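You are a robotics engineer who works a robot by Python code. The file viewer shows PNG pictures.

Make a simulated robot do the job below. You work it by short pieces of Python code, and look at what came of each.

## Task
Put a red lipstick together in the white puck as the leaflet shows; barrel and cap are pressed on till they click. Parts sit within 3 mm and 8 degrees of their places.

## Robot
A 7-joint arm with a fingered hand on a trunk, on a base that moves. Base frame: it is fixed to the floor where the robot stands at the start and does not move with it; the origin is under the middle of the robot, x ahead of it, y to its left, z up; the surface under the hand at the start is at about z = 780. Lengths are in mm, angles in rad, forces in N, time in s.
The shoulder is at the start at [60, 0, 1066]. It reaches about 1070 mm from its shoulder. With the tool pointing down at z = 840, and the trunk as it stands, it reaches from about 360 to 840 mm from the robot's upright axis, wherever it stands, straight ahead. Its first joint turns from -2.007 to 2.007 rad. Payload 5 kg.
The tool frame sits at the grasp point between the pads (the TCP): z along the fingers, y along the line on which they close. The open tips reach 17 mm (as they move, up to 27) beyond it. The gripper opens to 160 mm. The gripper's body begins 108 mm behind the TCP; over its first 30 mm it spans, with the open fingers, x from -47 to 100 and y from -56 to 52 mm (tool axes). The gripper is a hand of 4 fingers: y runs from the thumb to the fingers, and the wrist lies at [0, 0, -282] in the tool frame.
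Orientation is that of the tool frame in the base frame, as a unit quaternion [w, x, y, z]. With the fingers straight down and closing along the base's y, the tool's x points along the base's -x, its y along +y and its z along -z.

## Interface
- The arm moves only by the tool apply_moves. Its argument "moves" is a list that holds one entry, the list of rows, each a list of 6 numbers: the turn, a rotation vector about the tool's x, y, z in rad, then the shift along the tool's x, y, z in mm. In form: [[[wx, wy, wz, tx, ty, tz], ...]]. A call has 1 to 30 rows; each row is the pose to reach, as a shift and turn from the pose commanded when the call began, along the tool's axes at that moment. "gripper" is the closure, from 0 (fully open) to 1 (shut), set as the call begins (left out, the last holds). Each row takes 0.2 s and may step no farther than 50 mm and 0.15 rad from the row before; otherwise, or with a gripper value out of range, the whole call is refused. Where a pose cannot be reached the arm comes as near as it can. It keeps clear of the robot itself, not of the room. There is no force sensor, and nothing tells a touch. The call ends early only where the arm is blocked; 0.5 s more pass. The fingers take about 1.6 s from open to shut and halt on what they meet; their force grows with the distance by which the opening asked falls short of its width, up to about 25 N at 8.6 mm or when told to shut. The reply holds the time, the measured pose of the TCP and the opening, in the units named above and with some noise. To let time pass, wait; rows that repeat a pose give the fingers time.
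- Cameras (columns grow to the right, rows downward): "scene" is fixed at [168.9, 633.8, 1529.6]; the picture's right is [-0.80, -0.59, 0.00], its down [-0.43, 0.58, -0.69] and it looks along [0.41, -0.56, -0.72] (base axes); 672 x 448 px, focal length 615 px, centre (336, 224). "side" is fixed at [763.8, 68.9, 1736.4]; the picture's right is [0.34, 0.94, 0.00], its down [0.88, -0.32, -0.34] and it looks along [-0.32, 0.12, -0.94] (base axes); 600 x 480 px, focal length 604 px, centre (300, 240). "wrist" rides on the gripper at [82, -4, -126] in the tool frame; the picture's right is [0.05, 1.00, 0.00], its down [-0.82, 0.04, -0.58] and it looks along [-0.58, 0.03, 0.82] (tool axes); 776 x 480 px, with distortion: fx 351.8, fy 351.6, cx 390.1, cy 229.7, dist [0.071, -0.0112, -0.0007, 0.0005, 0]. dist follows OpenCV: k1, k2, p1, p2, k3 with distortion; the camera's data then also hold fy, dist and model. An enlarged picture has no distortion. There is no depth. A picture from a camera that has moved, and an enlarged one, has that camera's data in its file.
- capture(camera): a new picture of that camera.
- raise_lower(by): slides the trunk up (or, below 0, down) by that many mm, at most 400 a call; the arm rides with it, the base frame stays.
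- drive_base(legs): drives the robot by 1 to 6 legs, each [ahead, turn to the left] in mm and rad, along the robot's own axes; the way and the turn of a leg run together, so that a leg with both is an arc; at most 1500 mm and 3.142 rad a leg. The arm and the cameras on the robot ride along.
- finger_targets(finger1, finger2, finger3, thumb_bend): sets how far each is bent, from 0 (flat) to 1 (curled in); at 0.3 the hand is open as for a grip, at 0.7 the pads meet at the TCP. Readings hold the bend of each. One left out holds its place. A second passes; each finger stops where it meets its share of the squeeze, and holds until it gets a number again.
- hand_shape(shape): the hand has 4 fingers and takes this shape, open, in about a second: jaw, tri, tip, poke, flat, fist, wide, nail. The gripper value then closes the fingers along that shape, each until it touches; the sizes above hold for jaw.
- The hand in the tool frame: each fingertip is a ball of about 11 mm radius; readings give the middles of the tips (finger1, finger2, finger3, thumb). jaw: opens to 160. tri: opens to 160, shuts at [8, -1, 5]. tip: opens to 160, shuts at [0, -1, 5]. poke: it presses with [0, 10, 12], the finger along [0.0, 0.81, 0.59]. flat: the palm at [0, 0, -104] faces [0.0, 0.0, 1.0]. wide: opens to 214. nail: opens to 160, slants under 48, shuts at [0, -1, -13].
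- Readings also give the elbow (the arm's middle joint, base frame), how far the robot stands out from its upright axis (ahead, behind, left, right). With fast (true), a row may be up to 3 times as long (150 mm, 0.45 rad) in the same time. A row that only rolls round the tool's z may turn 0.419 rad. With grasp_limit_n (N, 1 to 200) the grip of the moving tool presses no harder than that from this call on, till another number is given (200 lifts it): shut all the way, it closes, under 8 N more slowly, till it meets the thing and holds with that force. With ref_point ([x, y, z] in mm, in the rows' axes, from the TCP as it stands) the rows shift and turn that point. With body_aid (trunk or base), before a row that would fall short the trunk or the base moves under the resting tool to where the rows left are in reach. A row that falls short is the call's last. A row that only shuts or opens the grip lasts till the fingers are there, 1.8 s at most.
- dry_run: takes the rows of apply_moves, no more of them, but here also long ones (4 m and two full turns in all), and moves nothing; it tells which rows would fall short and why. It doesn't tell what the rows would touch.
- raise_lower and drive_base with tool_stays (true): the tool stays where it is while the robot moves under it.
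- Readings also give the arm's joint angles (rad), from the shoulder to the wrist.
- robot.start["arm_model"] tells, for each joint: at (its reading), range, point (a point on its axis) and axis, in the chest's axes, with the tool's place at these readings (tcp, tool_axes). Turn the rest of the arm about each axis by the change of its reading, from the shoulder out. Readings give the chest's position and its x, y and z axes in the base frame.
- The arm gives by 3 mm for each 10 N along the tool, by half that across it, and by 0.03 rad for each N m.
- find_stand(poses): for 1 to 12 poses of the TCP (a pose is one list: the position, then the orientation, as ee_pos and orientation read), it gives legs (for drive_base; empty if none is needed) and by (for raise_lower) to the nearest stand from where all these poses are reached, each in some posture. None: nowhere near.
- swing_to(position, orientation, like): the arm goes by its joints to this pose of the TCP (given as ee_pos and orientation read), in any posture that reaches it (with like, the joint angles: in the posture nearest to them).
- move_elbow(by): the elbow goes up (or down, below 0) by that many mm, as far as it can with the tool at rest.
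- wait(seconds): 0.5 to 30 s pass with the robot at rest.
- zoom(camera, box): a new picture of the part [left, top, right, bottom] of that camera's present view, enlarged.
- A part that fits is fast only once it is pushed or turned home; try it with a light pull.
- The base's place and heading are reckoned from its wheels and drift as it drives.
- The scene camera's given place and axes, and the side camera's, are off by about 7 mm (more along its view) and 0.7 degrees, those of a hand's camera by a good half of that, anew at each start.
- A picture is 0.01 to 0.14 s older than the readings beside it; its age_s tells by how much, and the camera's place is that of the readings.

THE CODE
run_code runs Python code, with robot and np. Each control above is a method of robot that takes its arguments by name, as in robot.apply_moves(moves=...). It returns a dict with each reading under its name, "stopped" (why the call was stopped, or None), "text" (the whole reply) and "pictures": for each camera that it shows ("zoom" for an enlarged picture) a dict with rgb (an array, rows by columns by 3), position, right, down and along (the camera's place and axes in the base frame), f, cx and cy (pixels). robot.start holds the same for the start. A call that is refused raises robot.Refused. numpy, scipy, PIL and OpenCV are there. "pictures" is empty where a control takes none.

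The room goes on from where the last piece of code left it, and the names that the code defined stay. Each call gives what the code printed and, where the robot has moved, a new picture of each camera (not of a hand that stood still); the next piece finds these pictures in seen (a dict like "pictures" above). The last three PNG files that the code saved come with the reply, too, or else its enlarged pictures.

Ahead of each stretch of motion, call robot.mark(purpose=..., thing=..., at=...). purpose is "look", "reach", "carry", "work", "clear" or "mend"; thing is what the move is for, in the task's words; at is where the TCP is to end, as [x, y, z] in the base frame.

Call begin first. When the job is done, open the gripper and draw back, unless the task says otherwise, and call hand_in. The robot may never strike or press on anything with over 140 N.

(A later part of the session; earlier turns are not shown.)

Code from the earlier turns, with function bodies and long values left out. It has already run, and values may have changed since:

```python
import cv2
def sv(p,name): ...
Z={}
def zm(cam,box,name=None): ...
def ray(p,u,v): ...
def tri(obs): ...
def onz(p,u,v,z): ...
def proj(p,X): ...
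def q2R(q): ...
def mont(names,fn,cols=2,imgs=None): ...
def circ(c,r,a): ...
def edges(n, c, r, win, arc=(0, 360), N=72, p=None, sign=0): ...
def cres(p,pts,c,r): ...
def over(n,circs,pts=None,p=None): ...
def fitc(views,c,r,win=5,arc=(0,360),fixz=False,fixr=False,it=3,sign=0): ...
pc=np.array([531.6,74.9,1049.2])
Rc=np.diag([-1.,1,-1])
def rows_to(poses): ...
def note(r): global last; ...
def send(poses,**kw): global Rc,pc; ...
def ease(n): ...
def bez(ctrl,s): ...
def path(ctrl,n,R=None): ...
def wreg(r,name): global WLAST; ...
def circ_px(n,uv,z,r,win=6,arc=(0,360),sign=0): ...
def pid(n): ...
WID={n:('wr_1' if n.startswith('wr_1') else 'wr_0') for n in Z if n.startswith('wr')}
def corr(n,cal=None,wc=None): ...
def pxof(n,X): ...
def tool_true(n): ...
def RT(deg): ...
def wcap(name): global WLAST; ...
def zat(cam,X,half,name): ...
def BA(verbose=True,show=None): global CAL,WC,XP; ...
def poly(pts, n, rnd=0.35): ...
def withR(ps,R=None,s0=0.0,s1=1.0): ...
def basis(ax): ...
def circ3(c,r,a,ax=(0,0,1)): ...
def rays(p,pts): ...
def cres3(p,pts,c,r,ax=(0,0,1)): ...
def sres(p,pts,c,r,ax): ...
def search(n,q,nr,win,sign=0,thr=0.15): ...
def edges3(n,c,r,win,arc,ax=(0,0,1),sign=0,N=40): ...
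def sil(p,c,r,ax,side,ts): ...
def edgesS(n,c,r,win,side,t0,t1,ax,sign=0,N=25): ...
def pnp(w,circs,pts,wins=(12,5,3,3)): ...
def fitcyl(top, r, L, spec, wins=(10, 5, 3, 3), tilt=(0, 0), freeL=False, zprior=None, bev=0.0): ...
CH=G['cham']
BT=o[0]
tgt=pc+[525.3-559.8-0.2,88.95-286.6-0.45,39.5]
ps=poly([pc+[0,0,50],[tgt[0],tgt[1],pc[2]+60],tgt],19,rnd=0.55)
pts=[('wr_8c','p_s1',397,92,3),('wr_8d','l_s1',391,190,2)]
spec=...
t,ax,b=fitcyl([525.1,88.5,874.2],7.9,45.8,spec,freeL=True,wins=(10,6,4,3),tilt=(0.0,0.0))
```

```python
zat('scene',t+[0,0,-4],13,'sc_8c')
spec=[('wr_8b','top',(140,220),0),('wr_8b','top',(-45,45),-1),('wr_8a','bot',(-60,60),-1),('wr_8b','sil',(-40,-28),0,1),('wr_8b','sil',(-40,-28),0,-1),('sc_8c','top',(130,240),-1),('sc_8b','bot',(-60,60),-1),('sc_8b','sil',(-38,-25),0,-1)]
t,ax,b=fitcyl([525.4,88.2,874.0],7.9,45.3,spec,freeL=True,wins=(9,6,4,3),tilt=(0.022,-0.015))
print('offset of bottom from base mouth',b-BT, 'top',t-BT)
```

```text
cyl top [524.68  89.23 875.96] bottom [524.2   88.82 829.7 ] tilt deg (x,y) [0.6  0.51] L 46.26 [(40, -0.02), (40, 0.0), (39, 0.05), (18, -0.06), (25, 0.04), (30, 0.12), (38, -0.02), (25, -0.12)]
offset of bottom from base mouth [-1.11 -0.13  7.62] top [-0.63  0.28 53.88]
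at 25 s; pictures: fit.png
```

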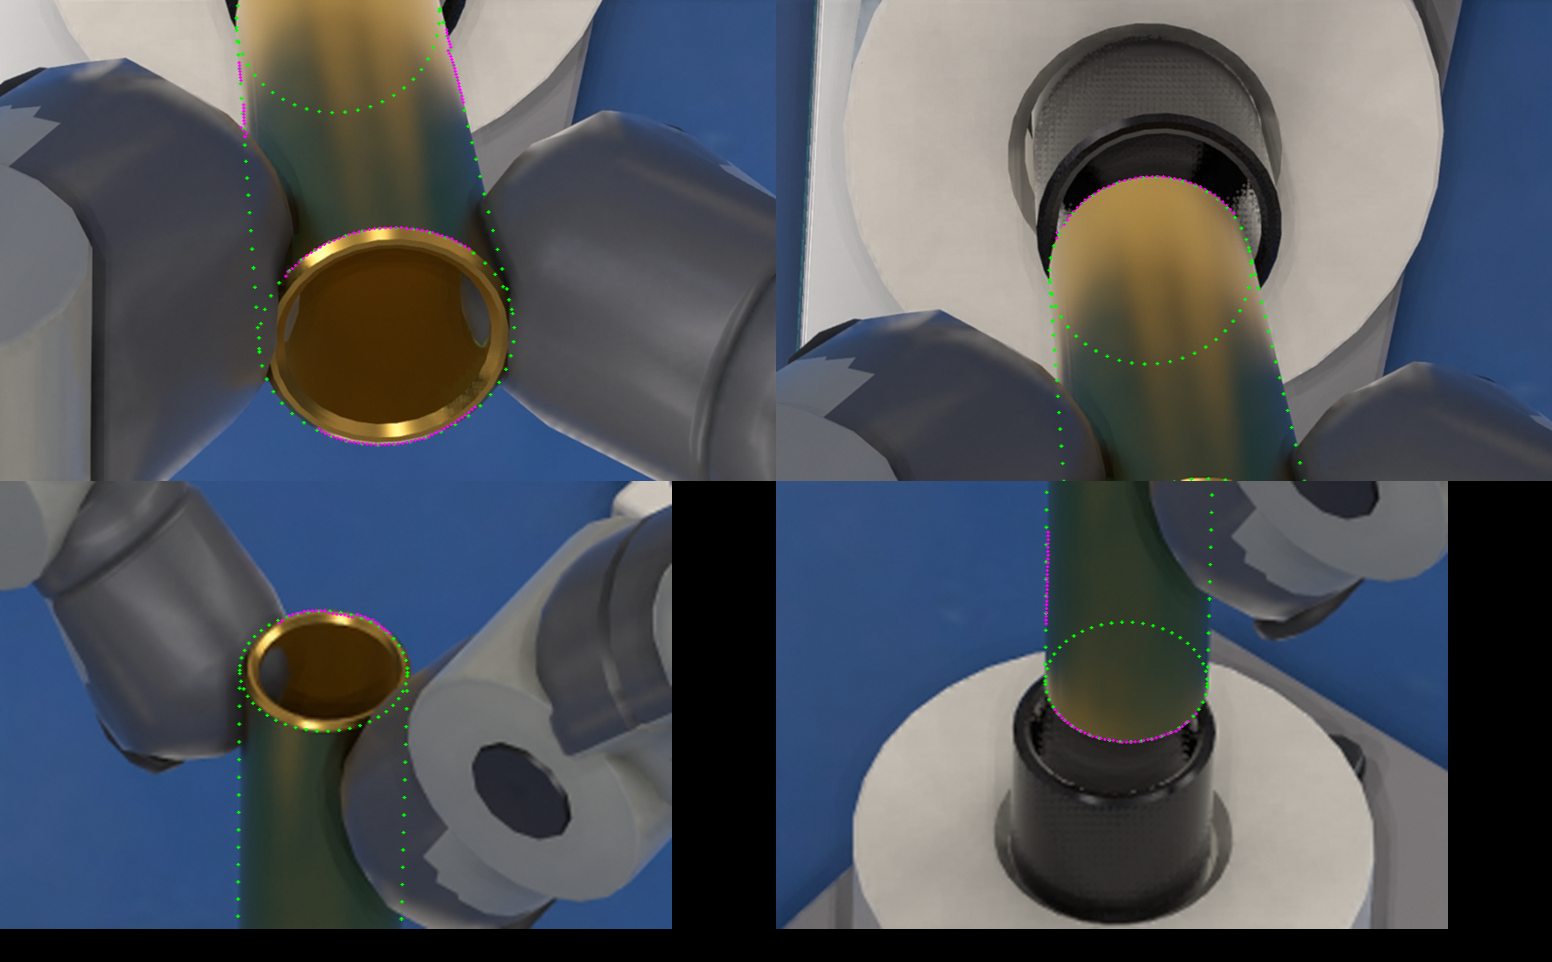

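```python
p1=pc+[0.95,0.0,0]
dz=[0.8,2.5,5,7.5,10.5,15,20,24.5,27]
tgt=p1-[0,0,dz[-1]]
robot.mark(purpose='carry',thing='gold barrel',at=tgt.tolist())
r=send([(p1-[0,0,d],Rc) for d in dz])
def look_asm(k,ztop,r_):
    wcap('wr_%d'%k)
    zat('wrist',BT+[0,0,8],60,'wr_%da'%k);zat('scene',BT+[0,0,8],22,'sc_%d'%k)
    c=[BT[0],BT[1],ztop]
    mont(None,'a.png',imgs=[over('wr_%da'%k,[(BT,9.9),(c,r_)]),over('sc_%d'%k,[(BT,9.9),(c,r_)])])
look_asm(9,848,7.9)
```

```text
t 27.0 cmd [525.65  89.3  847.1 ] ee [525.8, 88.9, 848.3] rot err [ 2.8 -1.8  0.1] w 12.6 stopped None 
 tips [[30.0, 95.5, 4.3], [-0.8, 16.2, 5.8], [-29.4, 95.4, 4.6], [0.1, -18.4, 3.2]] bend [0.27, 0.68, 0.27, 0.67] 
 q [-0.337, 0.384, -0.164, 2.084, -0.099, 0.724, -0.07] chest [0.5, 0.3, 1066.1]
at 27 s; pictures: scene, wrist, side, a.png
```

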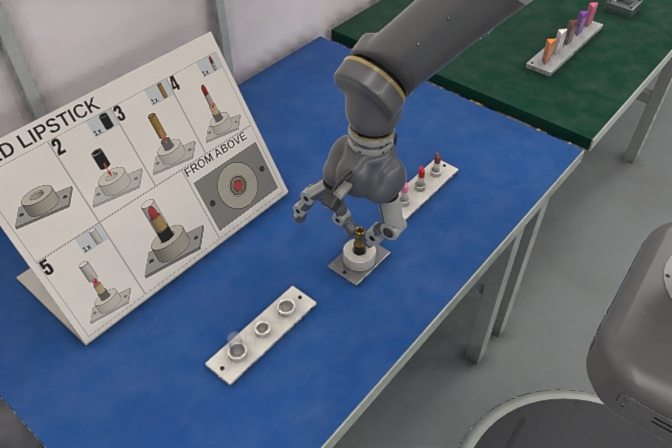

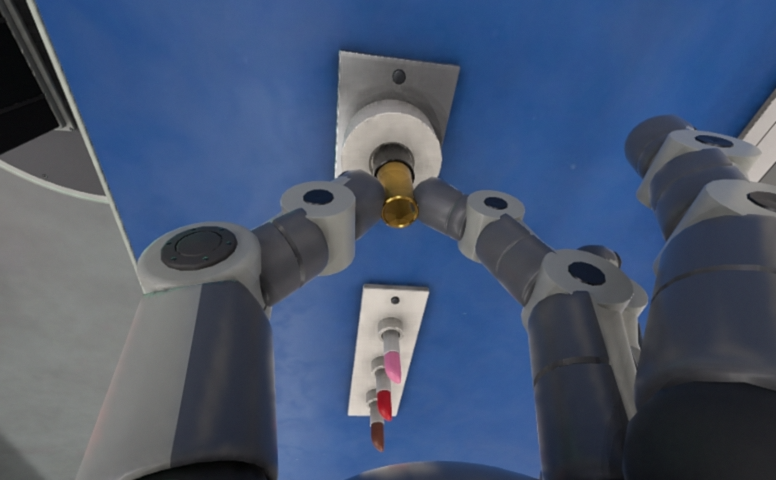

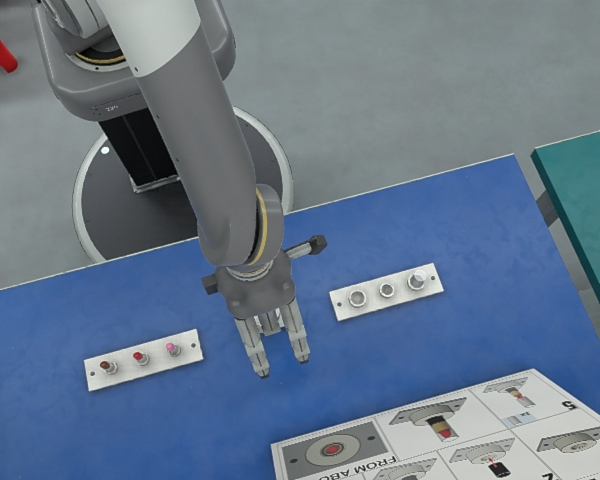

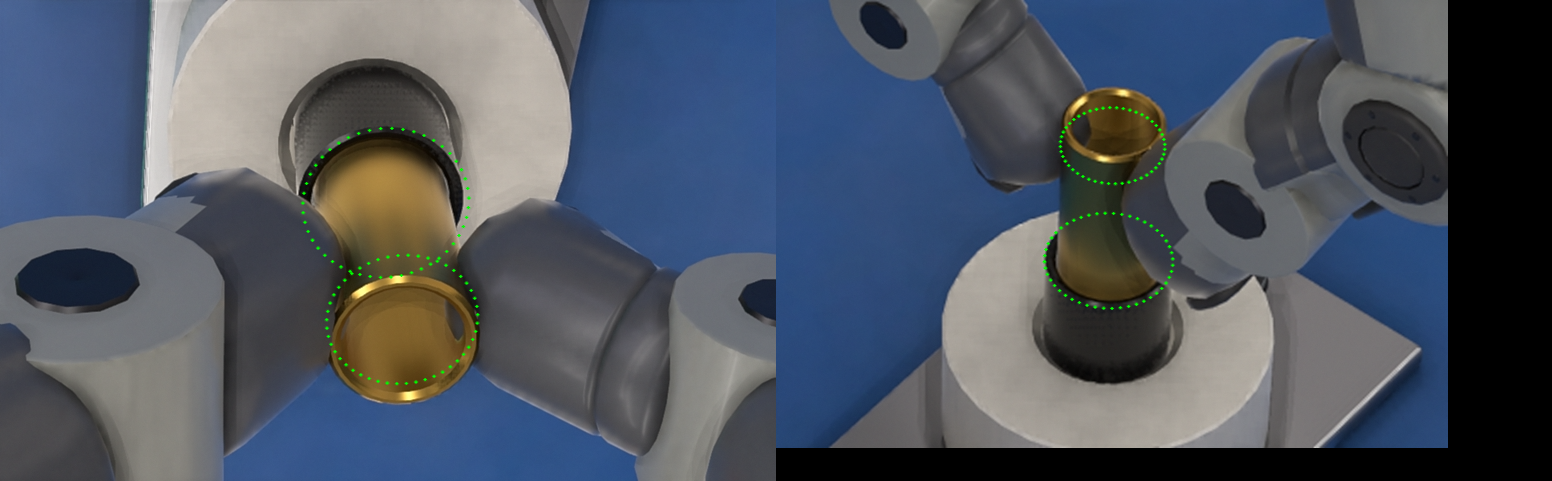

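```python
zat('wrist',BT+[0,0,-6],36,'wr_9b');zat('wrist',BT+[0,0,22],36,'wr_9c');zat('scene',BT+[0,0,14],16,'sc_9b');zat('wrist',XP['p_s1']+[0,-15,0],45,'wr_9d'); zat('wrist',XP['l_s1']+[0,-10,0],40,'wr_9e')
mont(None,'b.png',imgs=[over('wr_9b',[CH]),Z['wr_9c']['rgb'],over('wr_9d',[(XP['p_s1'],3.5)]),over('wr_9e',[(XP['l_s1'],3.5)])])
pt,Rt=pnp('wr_9',[('wr_9b',CH[0],CH[1],(-95,95),1)],[],wins=(14,8,4,3))
spec=[('wr_9c','top',(140,220),0),('wr_9c','top',(-45,45),-1),('wr_9c','sil',(-26,-18),0,1),('wr_9c','sil',(-26,-18),0,-1),('sc_9b','top',(130,240),-1),('sc_9b','sil',(-20,-6),0,-1)]
t,ax,b=fitcyl([525.3,88.9,852.5],7.9,46,spec,wins=(9,6,4,3),tilt=(0.0,0.0))
print('top',t-BT)
```

```text
pnp wr_9 [ 0.55 -0.29  0.4 ] [-0.3  -0.42  0.14] circ res [(40, -0.002)] pts []
  tool [524.93  89.06 849.33] off [-0.72 -0.24  2.23] rot [-1.11 -0.13 -1.01]
cyl top [525.81  87.94 851.3 ] bottom [525.71  88.08 805.3 ] tilt deg (x,y) [ 0.13 -0.18] L 46.00 [(40, -0.04), (38, -0.01), (11, -0.06), (19, -0.01), (34, 0.04), (24, -0.0)]
top [ 0.5  -1.01 29.22]
at 27 s; pictures: b.png, fit.png
```

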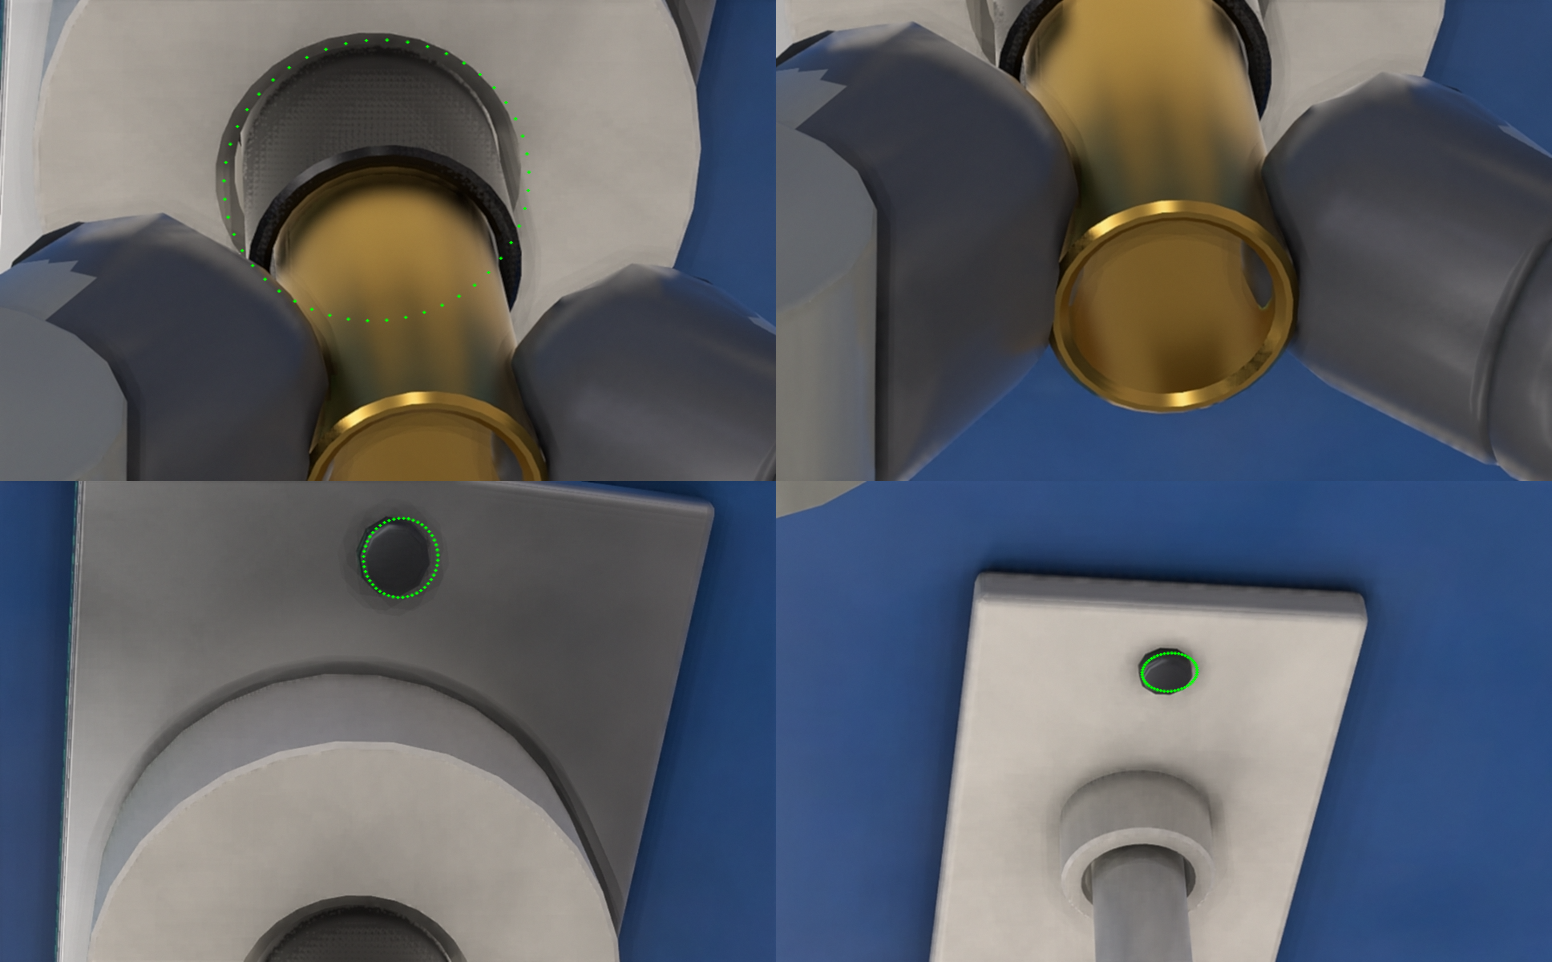

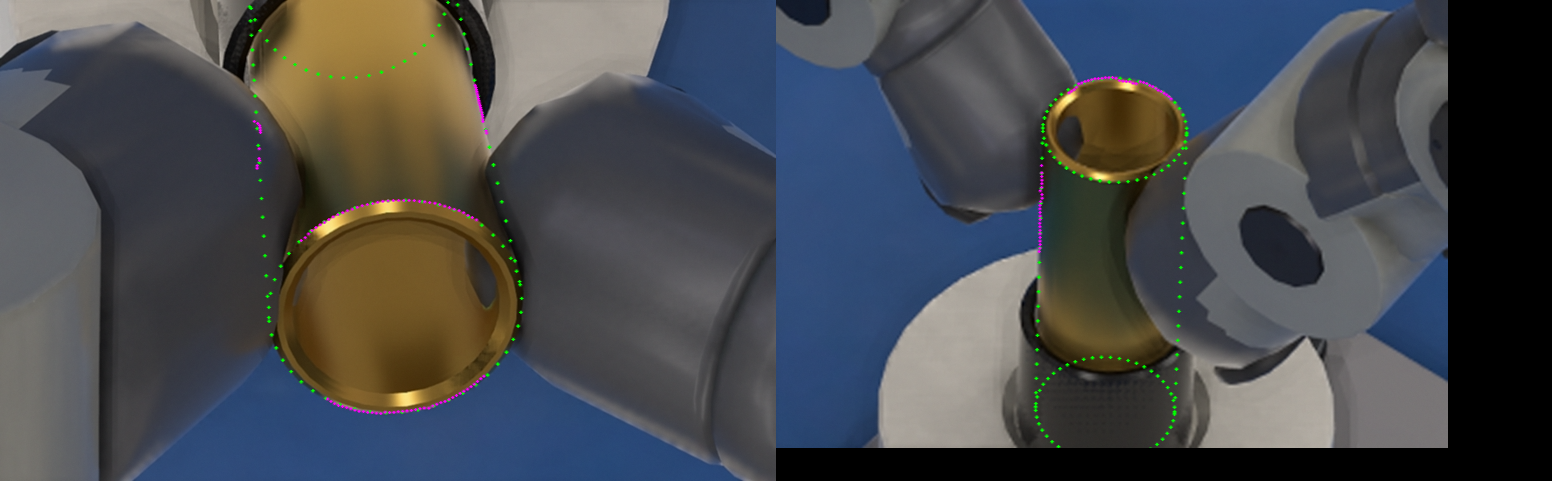

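```python
p1=pc+[-0.2,0.6,0]
dz=[0,0.5,2,4,6,8,10,11.5,12]
tgt=p1-[0,0,dz[-1]]
robot.mark(purpose='work',thing='gold barrel',at=tgt.tolist())
r=send([(p1-[0,0,d],Rc) for d in dz],gripper=1.0,grasp_limit_n=25)
look_asm(10,842,7.9)
```

```text
t 29.0 cmd [525.45  89.9  835.1 ] ee [526.6, 91.0, 838.2] rot err [-0.  1.  0.] w 12.1 stopped None 
 tips [[30.4, 96.3, 3.8], [-0.6, 14.5, 6.1], [-29.4, 95.4, 4.6], [0.4, -16.6, 2.7]] bend [0.26, 0.68, 0.27, 0.67] 
 q [-0.337, 0.407, -0.159, 2.082, -0.089, 0.7, -0.061] chest [0.3, 0.3, 1066.0]
at 29 s; pictures: scene, wrist, side, a.png
```

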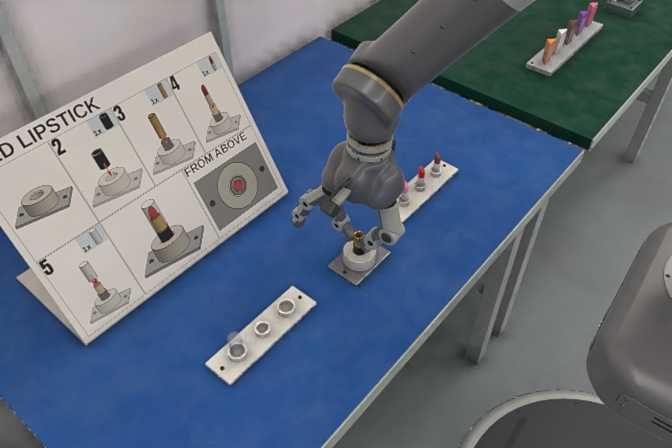

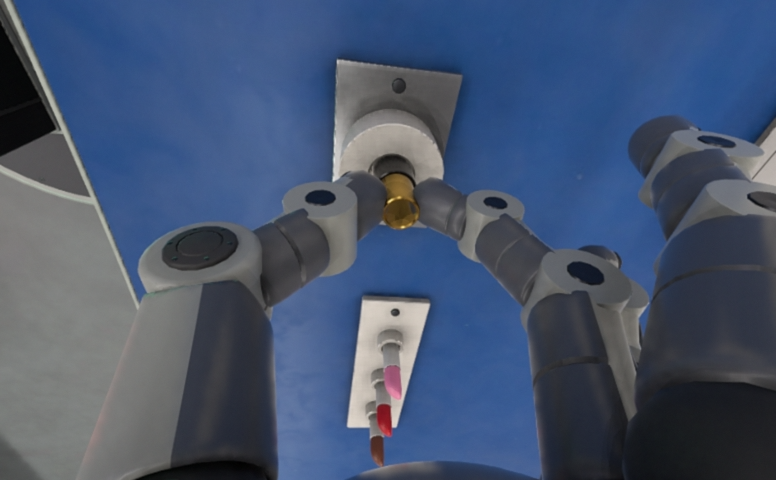

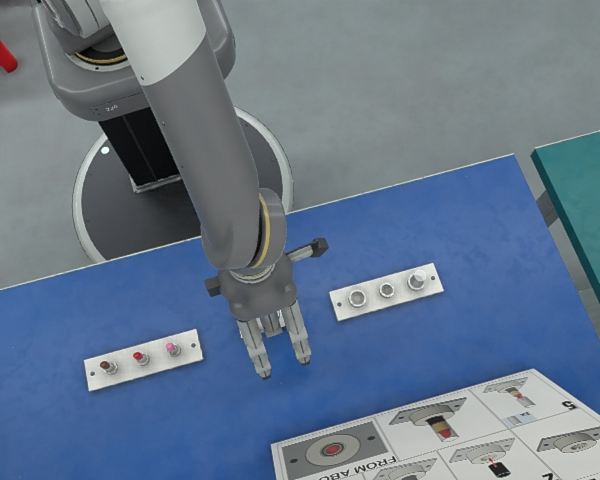

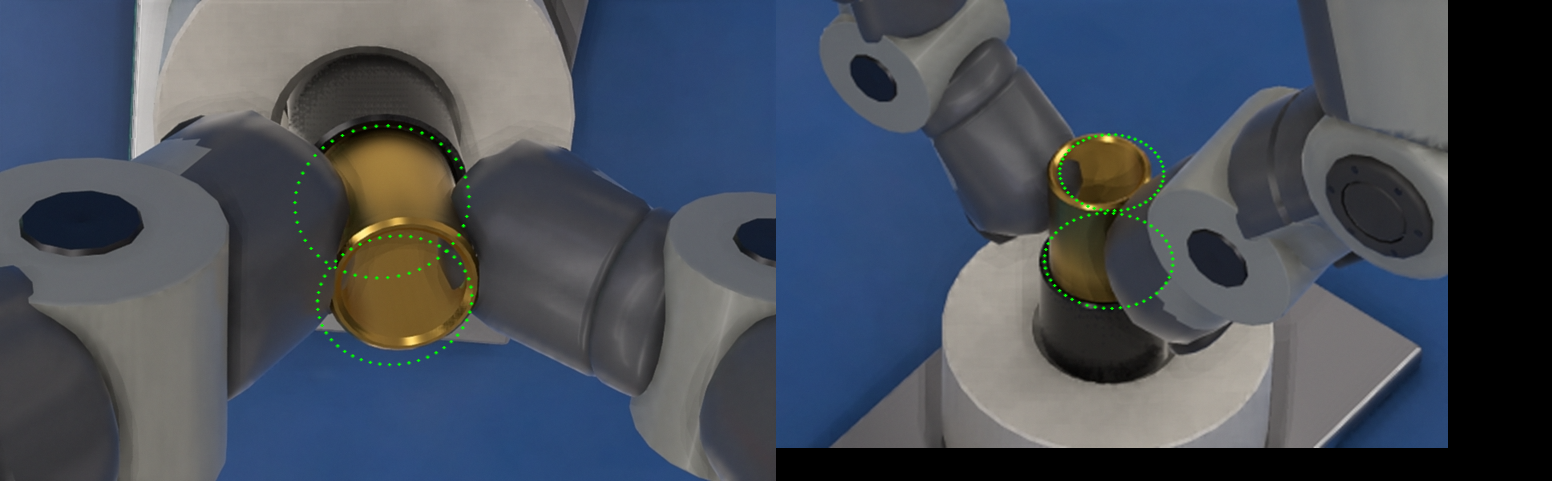

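```python
def meas_bar(k,z0,xy=None):
    w='wr_%d'%k
    zat('wrist',BT+[0,0,-6],40,w+'b');zat('wrist',BT+[0,0,z0-822-4],36,w+'c');zat('scene',BT+[0,0,6],16,'sc_%db'%k)
    pt,Rt=pnp(w,[(w+'b',CH[0],CH[1],(-85,85),1)],[],wins=(18,8,4,3))
    spec=[(w+'c','top',(140,220),0),(w+'c','top',(-45,45),-1),('sc_%db'%k,'top',(130,240),-1),('sc_%db'%k,'top',(-60,10),-1),('sc_%db'%k,'sil',(-16,-4),0,-1)]
    xy=BT[:2] if xy is None else xy
    t,ax,b=fitcyl([xy[0],xy[1],z0],7.9,46,spec,wins=(9,6,4,3),tilt=((xy[0]-525)/50,(xy[1]-88.85)/50))
    print('top',t-BT)
    mont(None,'b.png',imgs=[over(w+'b',[CH,(BT,9.9)]),over('sc_%db'%k,[CH,(BT,9.9)])])
    return t,ax,b
t,ax,b=meas_bar(10,842,(527.0,90.0))
```

```text
pnp wr_10 [ 0.71 -0.55  0.52] [-0.43 -0.39  0.17] circ res [(35, -0.001)] pts []
  tool [525.68  90.53 838.36] off [0.23 0.63 3.26] rot [-1.45  1.13 -4.03]
cyl top [526.9   90.08 842.11] bottom [525.49  88.7  796.15] tilt deg (x,y) [1.76 1.73] L 46.00 [(40, 0.02), (33, 0.0), (32, 0.02), (40, -0.01), (24, 0.0)]
top [ 1.59  1.13 20.03]
at 29 s; pictures: fit.png, b.png
```

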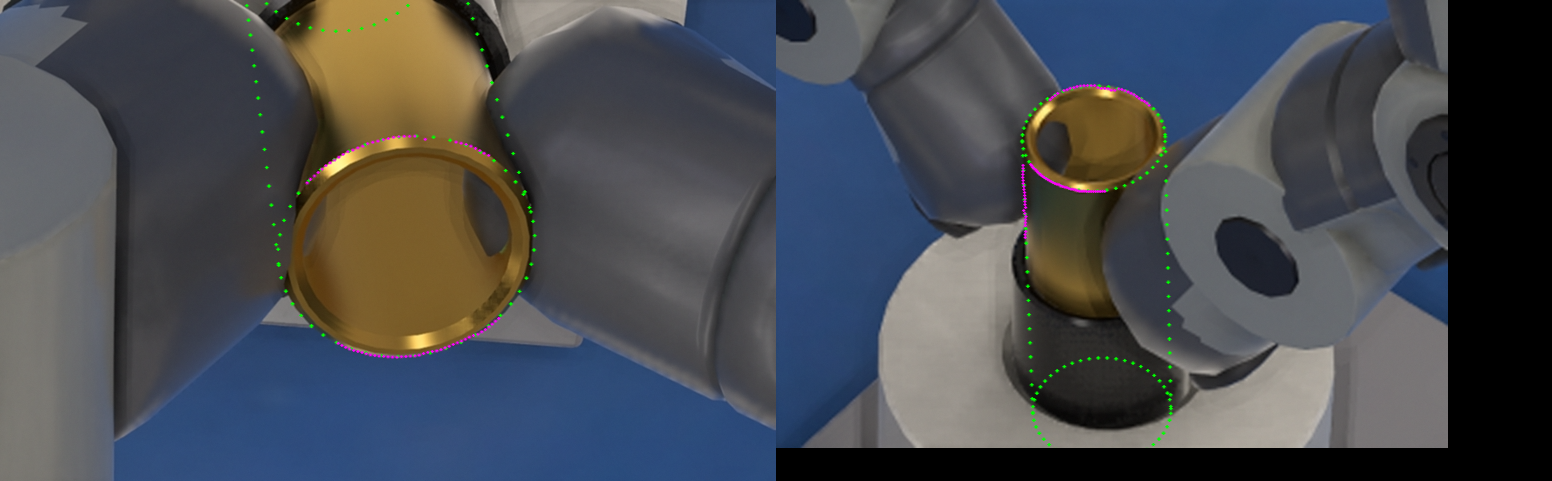

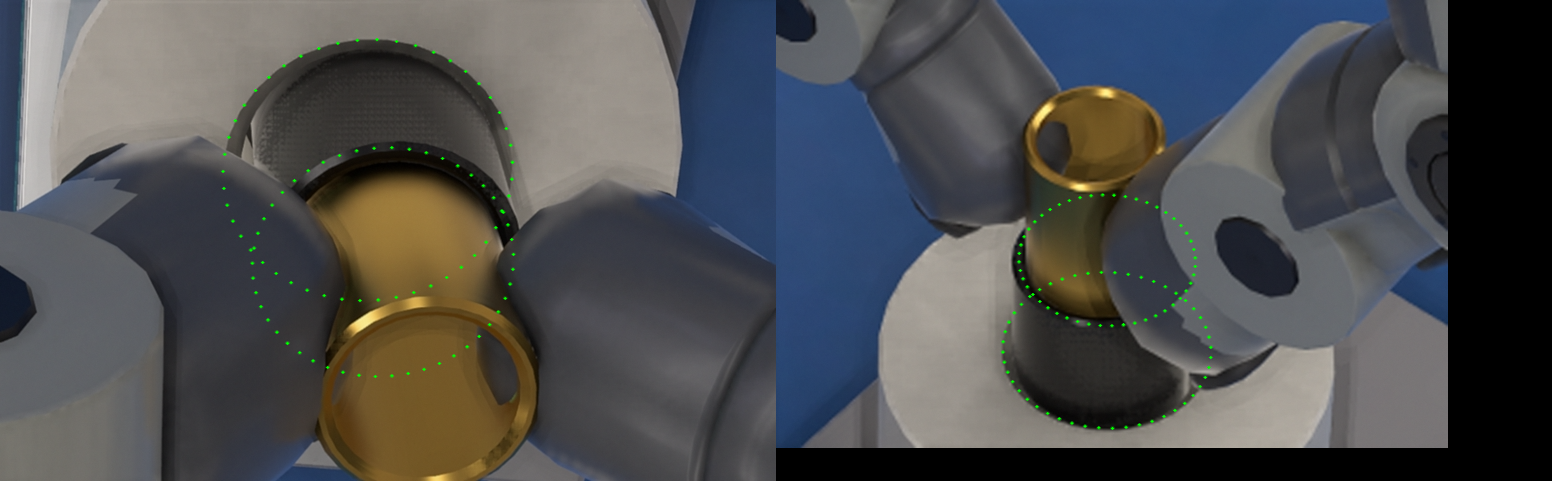

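```python
p0_=pc.copy(); d=np.array([-1.2,-0.9,0])
seq=[p0_+d*0.5-[0,0,0.8],p0_+d-[0,0,2.2],p0_+d-[0,0,3.6],p0_+d-[0,0,4.5]]
robot.mark(purpose='work',thing='gold barrel',at=seq[-1].tolist())
r=send([(p,Rc) for p in seq])
wcap('wr_11')
t,ax,b=meas_bar(11,841.8,(526.2,89.6))
```

```text
t 30.2 cmd [524.25  89.   830.6 ] ee [524.0, 88.8, 836.7] rot err [ 2.9 -7.5 -1.3] w 12.3 stopped None 
 tips [[30.4, 96.3, 3.8], [-0.6, 14.5, 6.1], [-29.4, 95.4, 4.6], [-0.4, -16.0, 3.4]] bend [0.26, 0.68, 0.27, 0.67] 
 q [-0.335, 0.407, -0.159, 2.091, -0.082, 0.684, -0.059] chest [0.4, -0.2, 1066.6]
pnp wr_11 [0.43 1.41 0.46] [ 0.56 -0.3   0.19] circ res [(37, -0.008)] pts []
  tool [524.75  89.87 836.66] off [0.5  0.87 6.06] rot [ 0.88 -2.44 -4.06]
cyl top [526.04  89.23 841.45] bottom [525.57  88.45 795.46] tilt deg (x,y) [0.58 0.97] L 46.00 [(40, 0.02), (35, -0.01), (31, 0.01), (40, -0.0), (25, 0.03)]
top [ 0.73  0.28 19.37]
at 30 s; pictures: scene, wrist, side, fit.png, b.png
```

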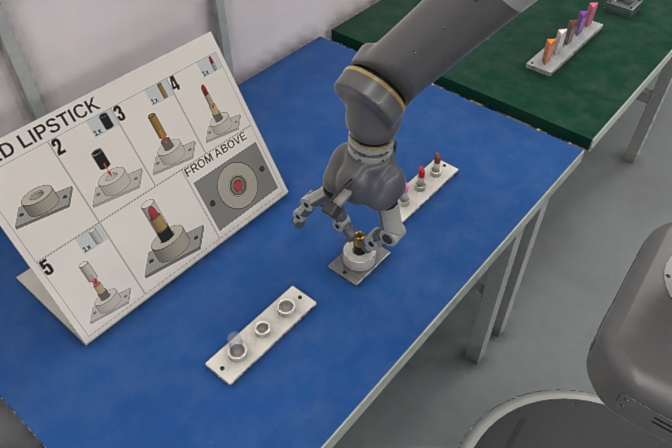

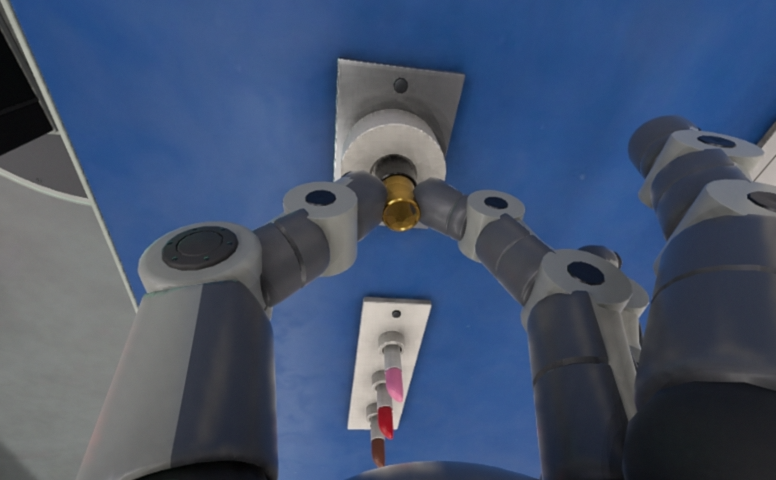

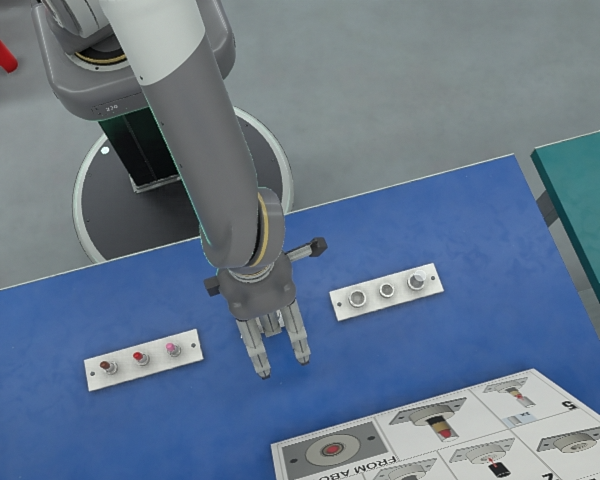

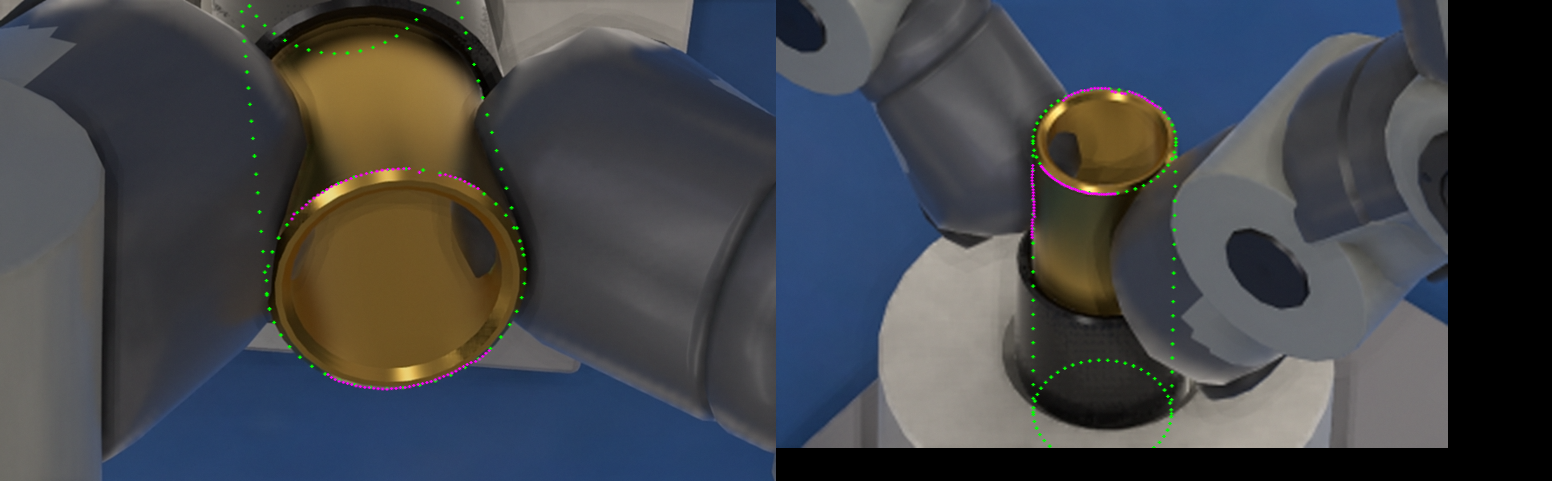

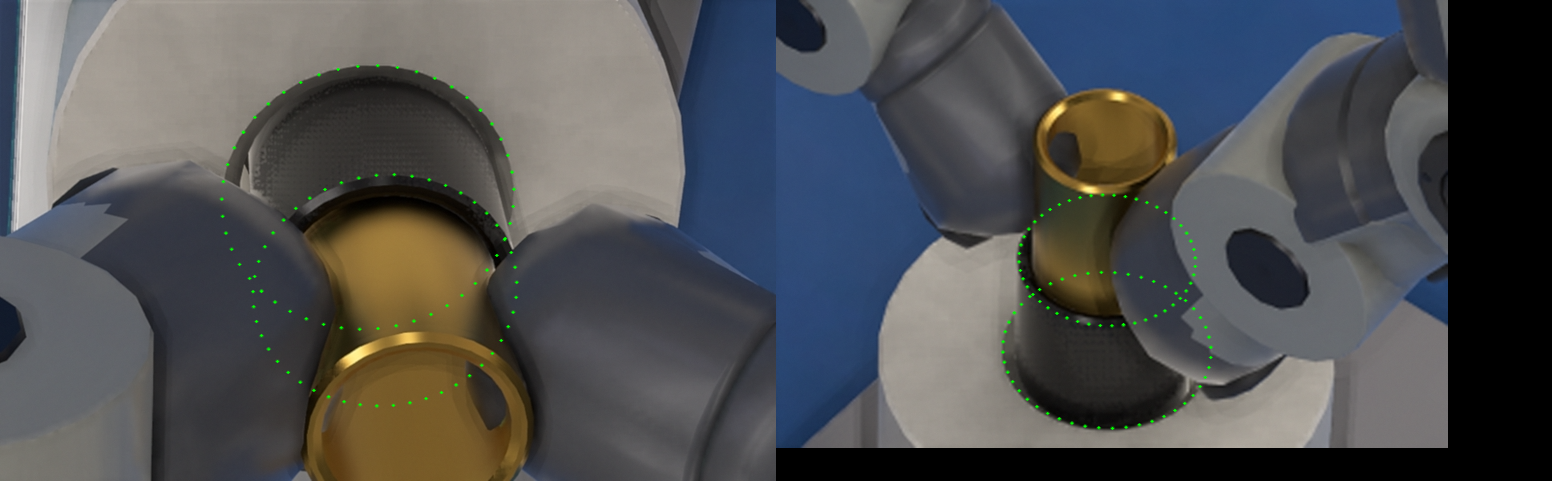

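```python
A_,B_,C_=XP['lf_c'],XP['lf_c2'],XP['lf_dot']
e1=(A_-B_); e1/=np.linalg.norm(e1); e2=C_-A_; e2-=(e2@e1)*e1; e2/=np.linalg.norm(e2); nn=np.cross(e1,e2)
WID['wr_fin']='wr_0'
def rect(n,cen,hw,hh,s):
    xs=np.arange(-hw*s,hw*s)/s; ys=np.arange(-hh*s,hh*s)/s
    X=cen+xs[None,:,None]*e1-ys[:,None,None]*e2
    uv=proj(corr(n),X.reshape(-1,3)).reshape(len(ys),len(xs),2).astype(np.float32)
    return cv2.remap(np.ascontiguousarray(Z[n]['rgb']),uv[...,0],uv[...,1],cv2.INTER_CUBIC)
o,d=ray(corr('wr_fin'),372,255); cen=o+d*((A_-o)@nn)/(d@nn)
i1=rect('wr_fin',cen,36,62,8); i2=rect('sc_fin',cen,36,62,8)
mont(None,'a.png',imgs=[i1,i2])
```

```text
at 30 s; pictures: a.png
```

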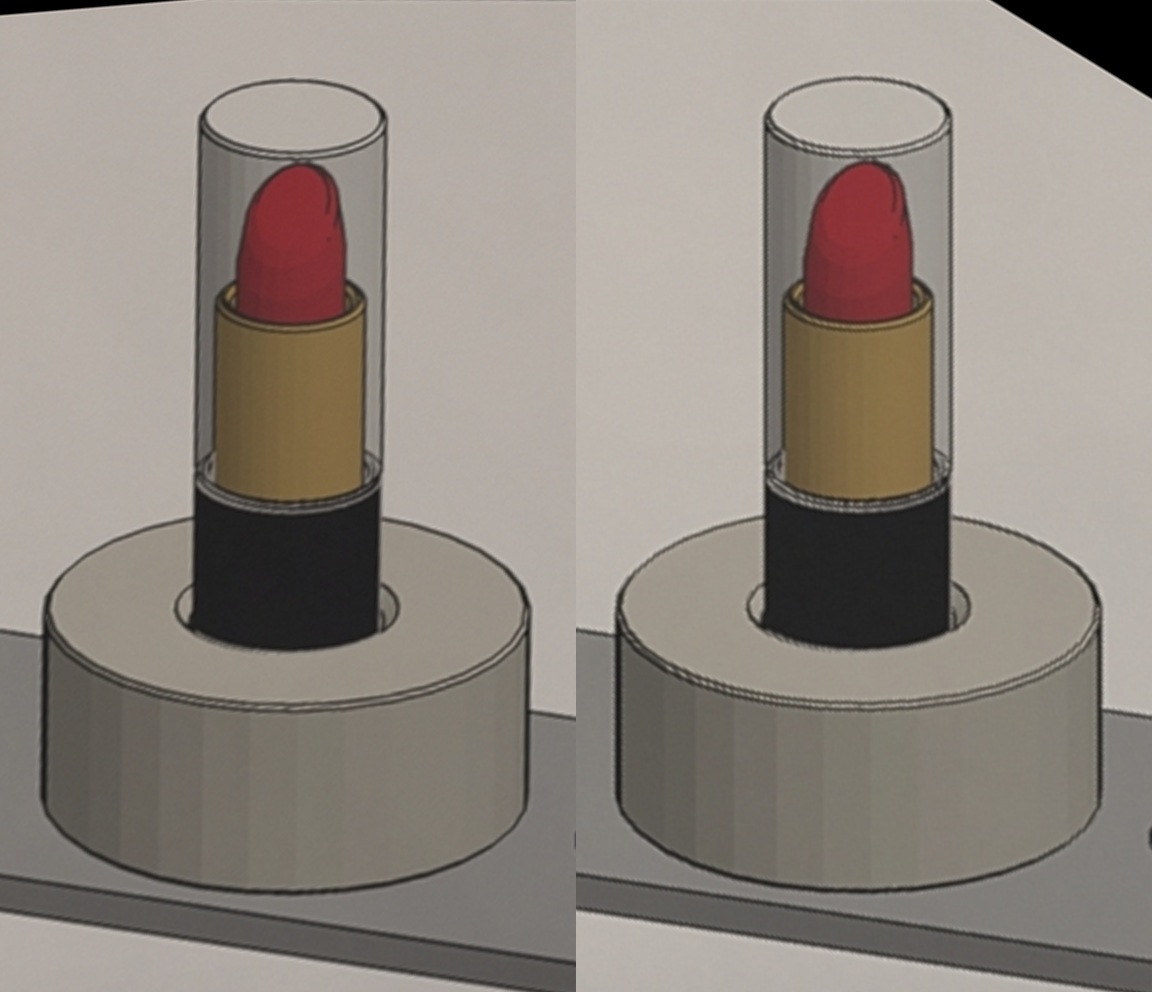

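```python
p0_=pc.copy(); tgt=np.array([524.3,89.0,841.0])
robot.mark(purpose='work',thing='gold barrel',at=tgt.tolist())
r=send([(p0_+(tgt-p0_)*s,Rc) for s in ease(5)])
wcap('wr_12')
t,ax,b=meas_bar(12,845,(525.5,89.0))
```

```text
t 31.5 cmd [524.3  89.  841. ] ee [524.8, 88.5, 840.0] rot err [ 0.1  1.  -2.8] w 12.1 stopped None 
 tips [[30.4, 96.3, 3.8], [-0.6, 14.5, 6.1], [-29.4, 95.4, 4.6], [-0.7, -16.5, 3.3]] bend [0.26, 0.68, 0.27, 0.67] 
 q [-0.335, 0.396, -0.161, 2.087, -0.093, 0.705, -0.065] chest [0.0, 0.8, 1065.7]
pnp wr_12 [ 0.1   1.35 -0.01] [ 0.69 -0.07  0.09] circ res [(40, -0.004)] pts []
  tool [524.18  88.83 841.48] off [-0.12 -0.17  0.48] rot [-0.86  1.6  -0.81]
cyl top [525.22  87.84 844.9 ] bottom [524.61  87.95 798.91] tilt deg (x,y) [ 0.77 -0.13] L 46.00 [(40, -0.03), (37, -0.02), (32, 0.04), (40, 0.0), (24, 0.0)]
top [-0.08 -1.11 22.82]
at 31 s; pictures: scene, wrist, side, fit.png, b.png
```

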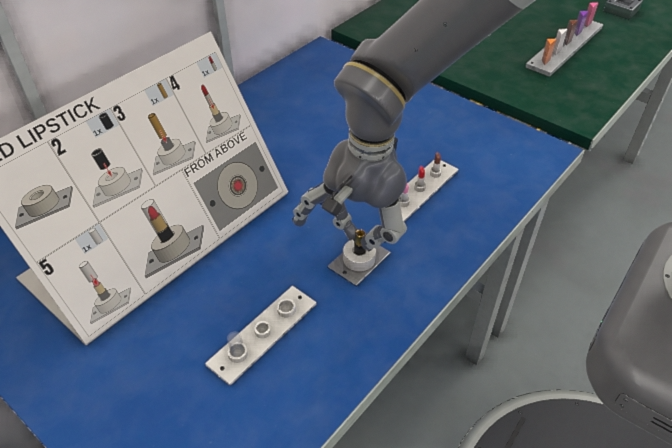

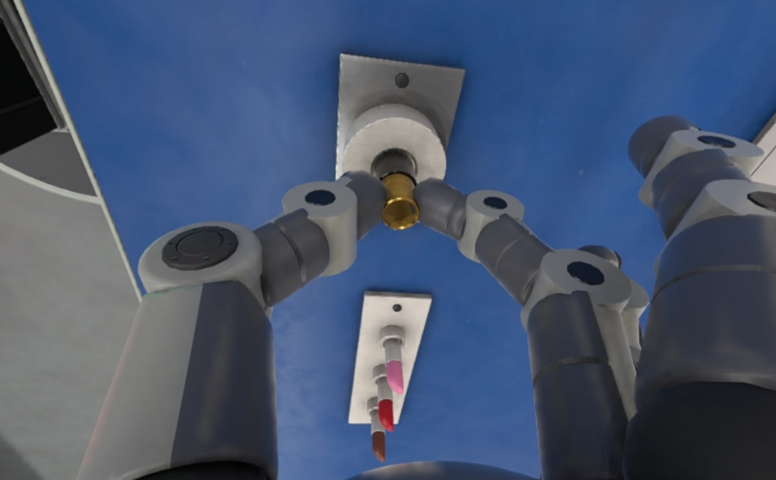

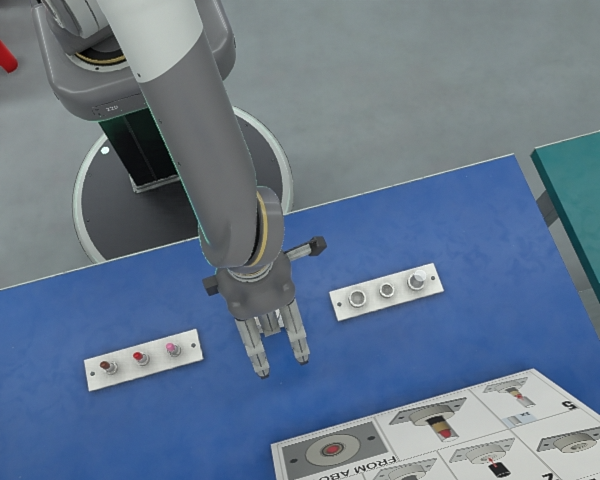

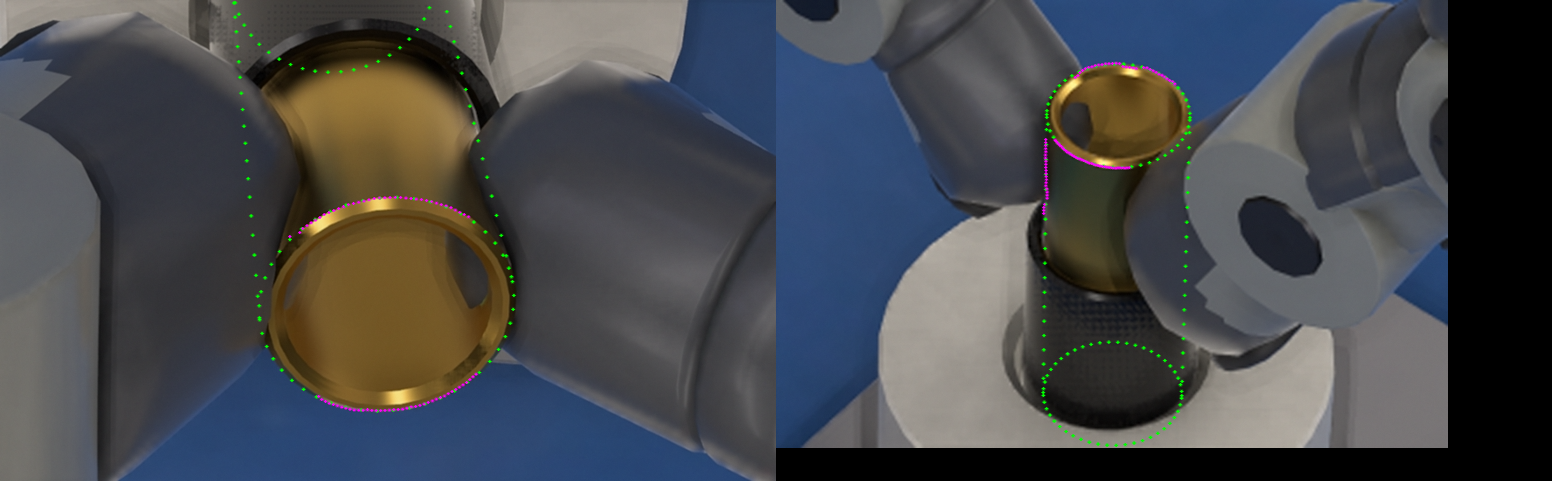

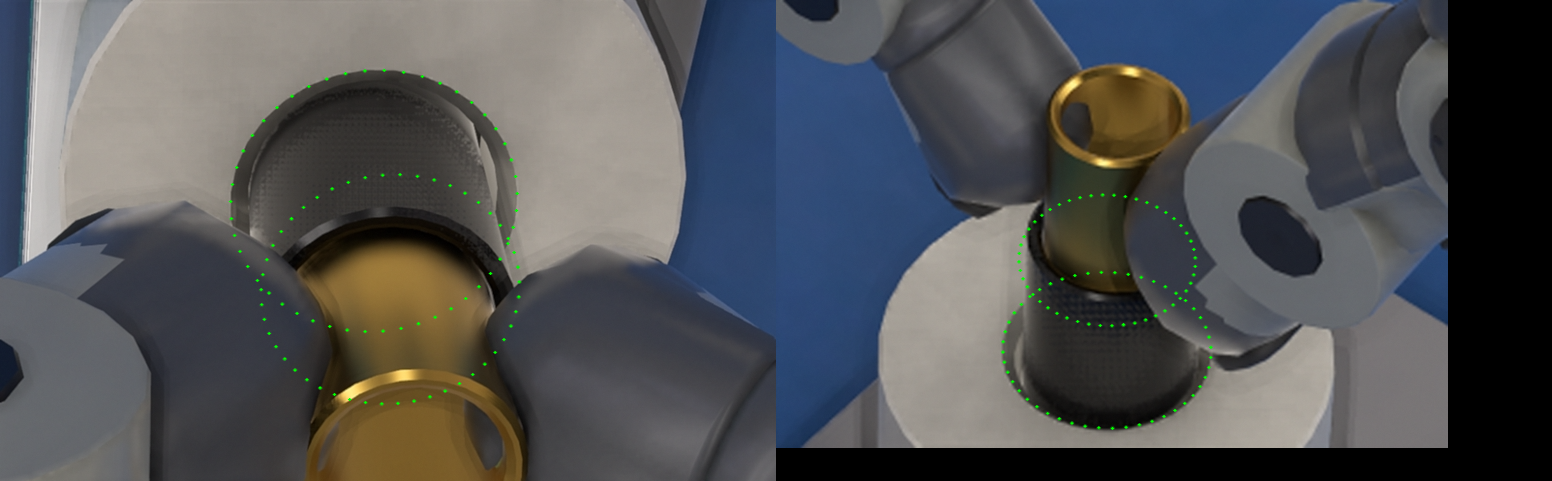

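```python
WID['wr_l']='wr_0'
mid=(XP['l_s1']+XP['l_s2'])/2; print(mid)
zat('wrist',mid+[0,0,22],40,'wr_12r')
cup,e=tri([(corr('sc_red'),339,191),(corr('sd_red'),292,238)]); print(cup,e)
ring,e=tri([(corr('sc_red'),327,290),(corr('sd_red'),336,260)]); print(ring,e)
tipr,e=tri([(corr('sc_red'),336,85),(corr('sd_red'),240,235)]); print(tipr,e)
t,ax,b=fitcyl([mid[0],mid[1],815.3],6.1,27,[('sc_red','top',(-70,70),0),('sc_red','sil',(-14,-2),0,1),('sc_red','sil',(-14,-2),0,-1),('sd_red','top',(-70,70),0),('wr_l','top',(-70,70),0),('wr_l','sil',(-12,-2),0,1),('wr_l','sil',(-12,-2),0,-1)],wins=(6,4,3))
CUP=t.copy()
mont(None,'a.png',imgs=[over('wr_12r',[(CUP,6.1)])],cols=1)
```

```text
[ 530.63 -111.5   788.01]
[ 531.15 -111.61  815.67] [0.3, 0.3]
[ 530.57 -111.29  795.26] [0.0, 0.0]
[ 534.08 -112.74  835.52] [0.1, 0.1]
cyl top [ 530.88 -111.97  815.1 ] bottom [ 531.46 -113.86  788.17] tilt deg (x,y) [-1.22  4.03] L 27.00 [(40, -0.01), (21, -0.01), (25, 0.01), (31, 0.11), (40, 0.0), (20, -0.31), (20, -0.16)]
at 31 s; pictures: fit.png, a.png
```

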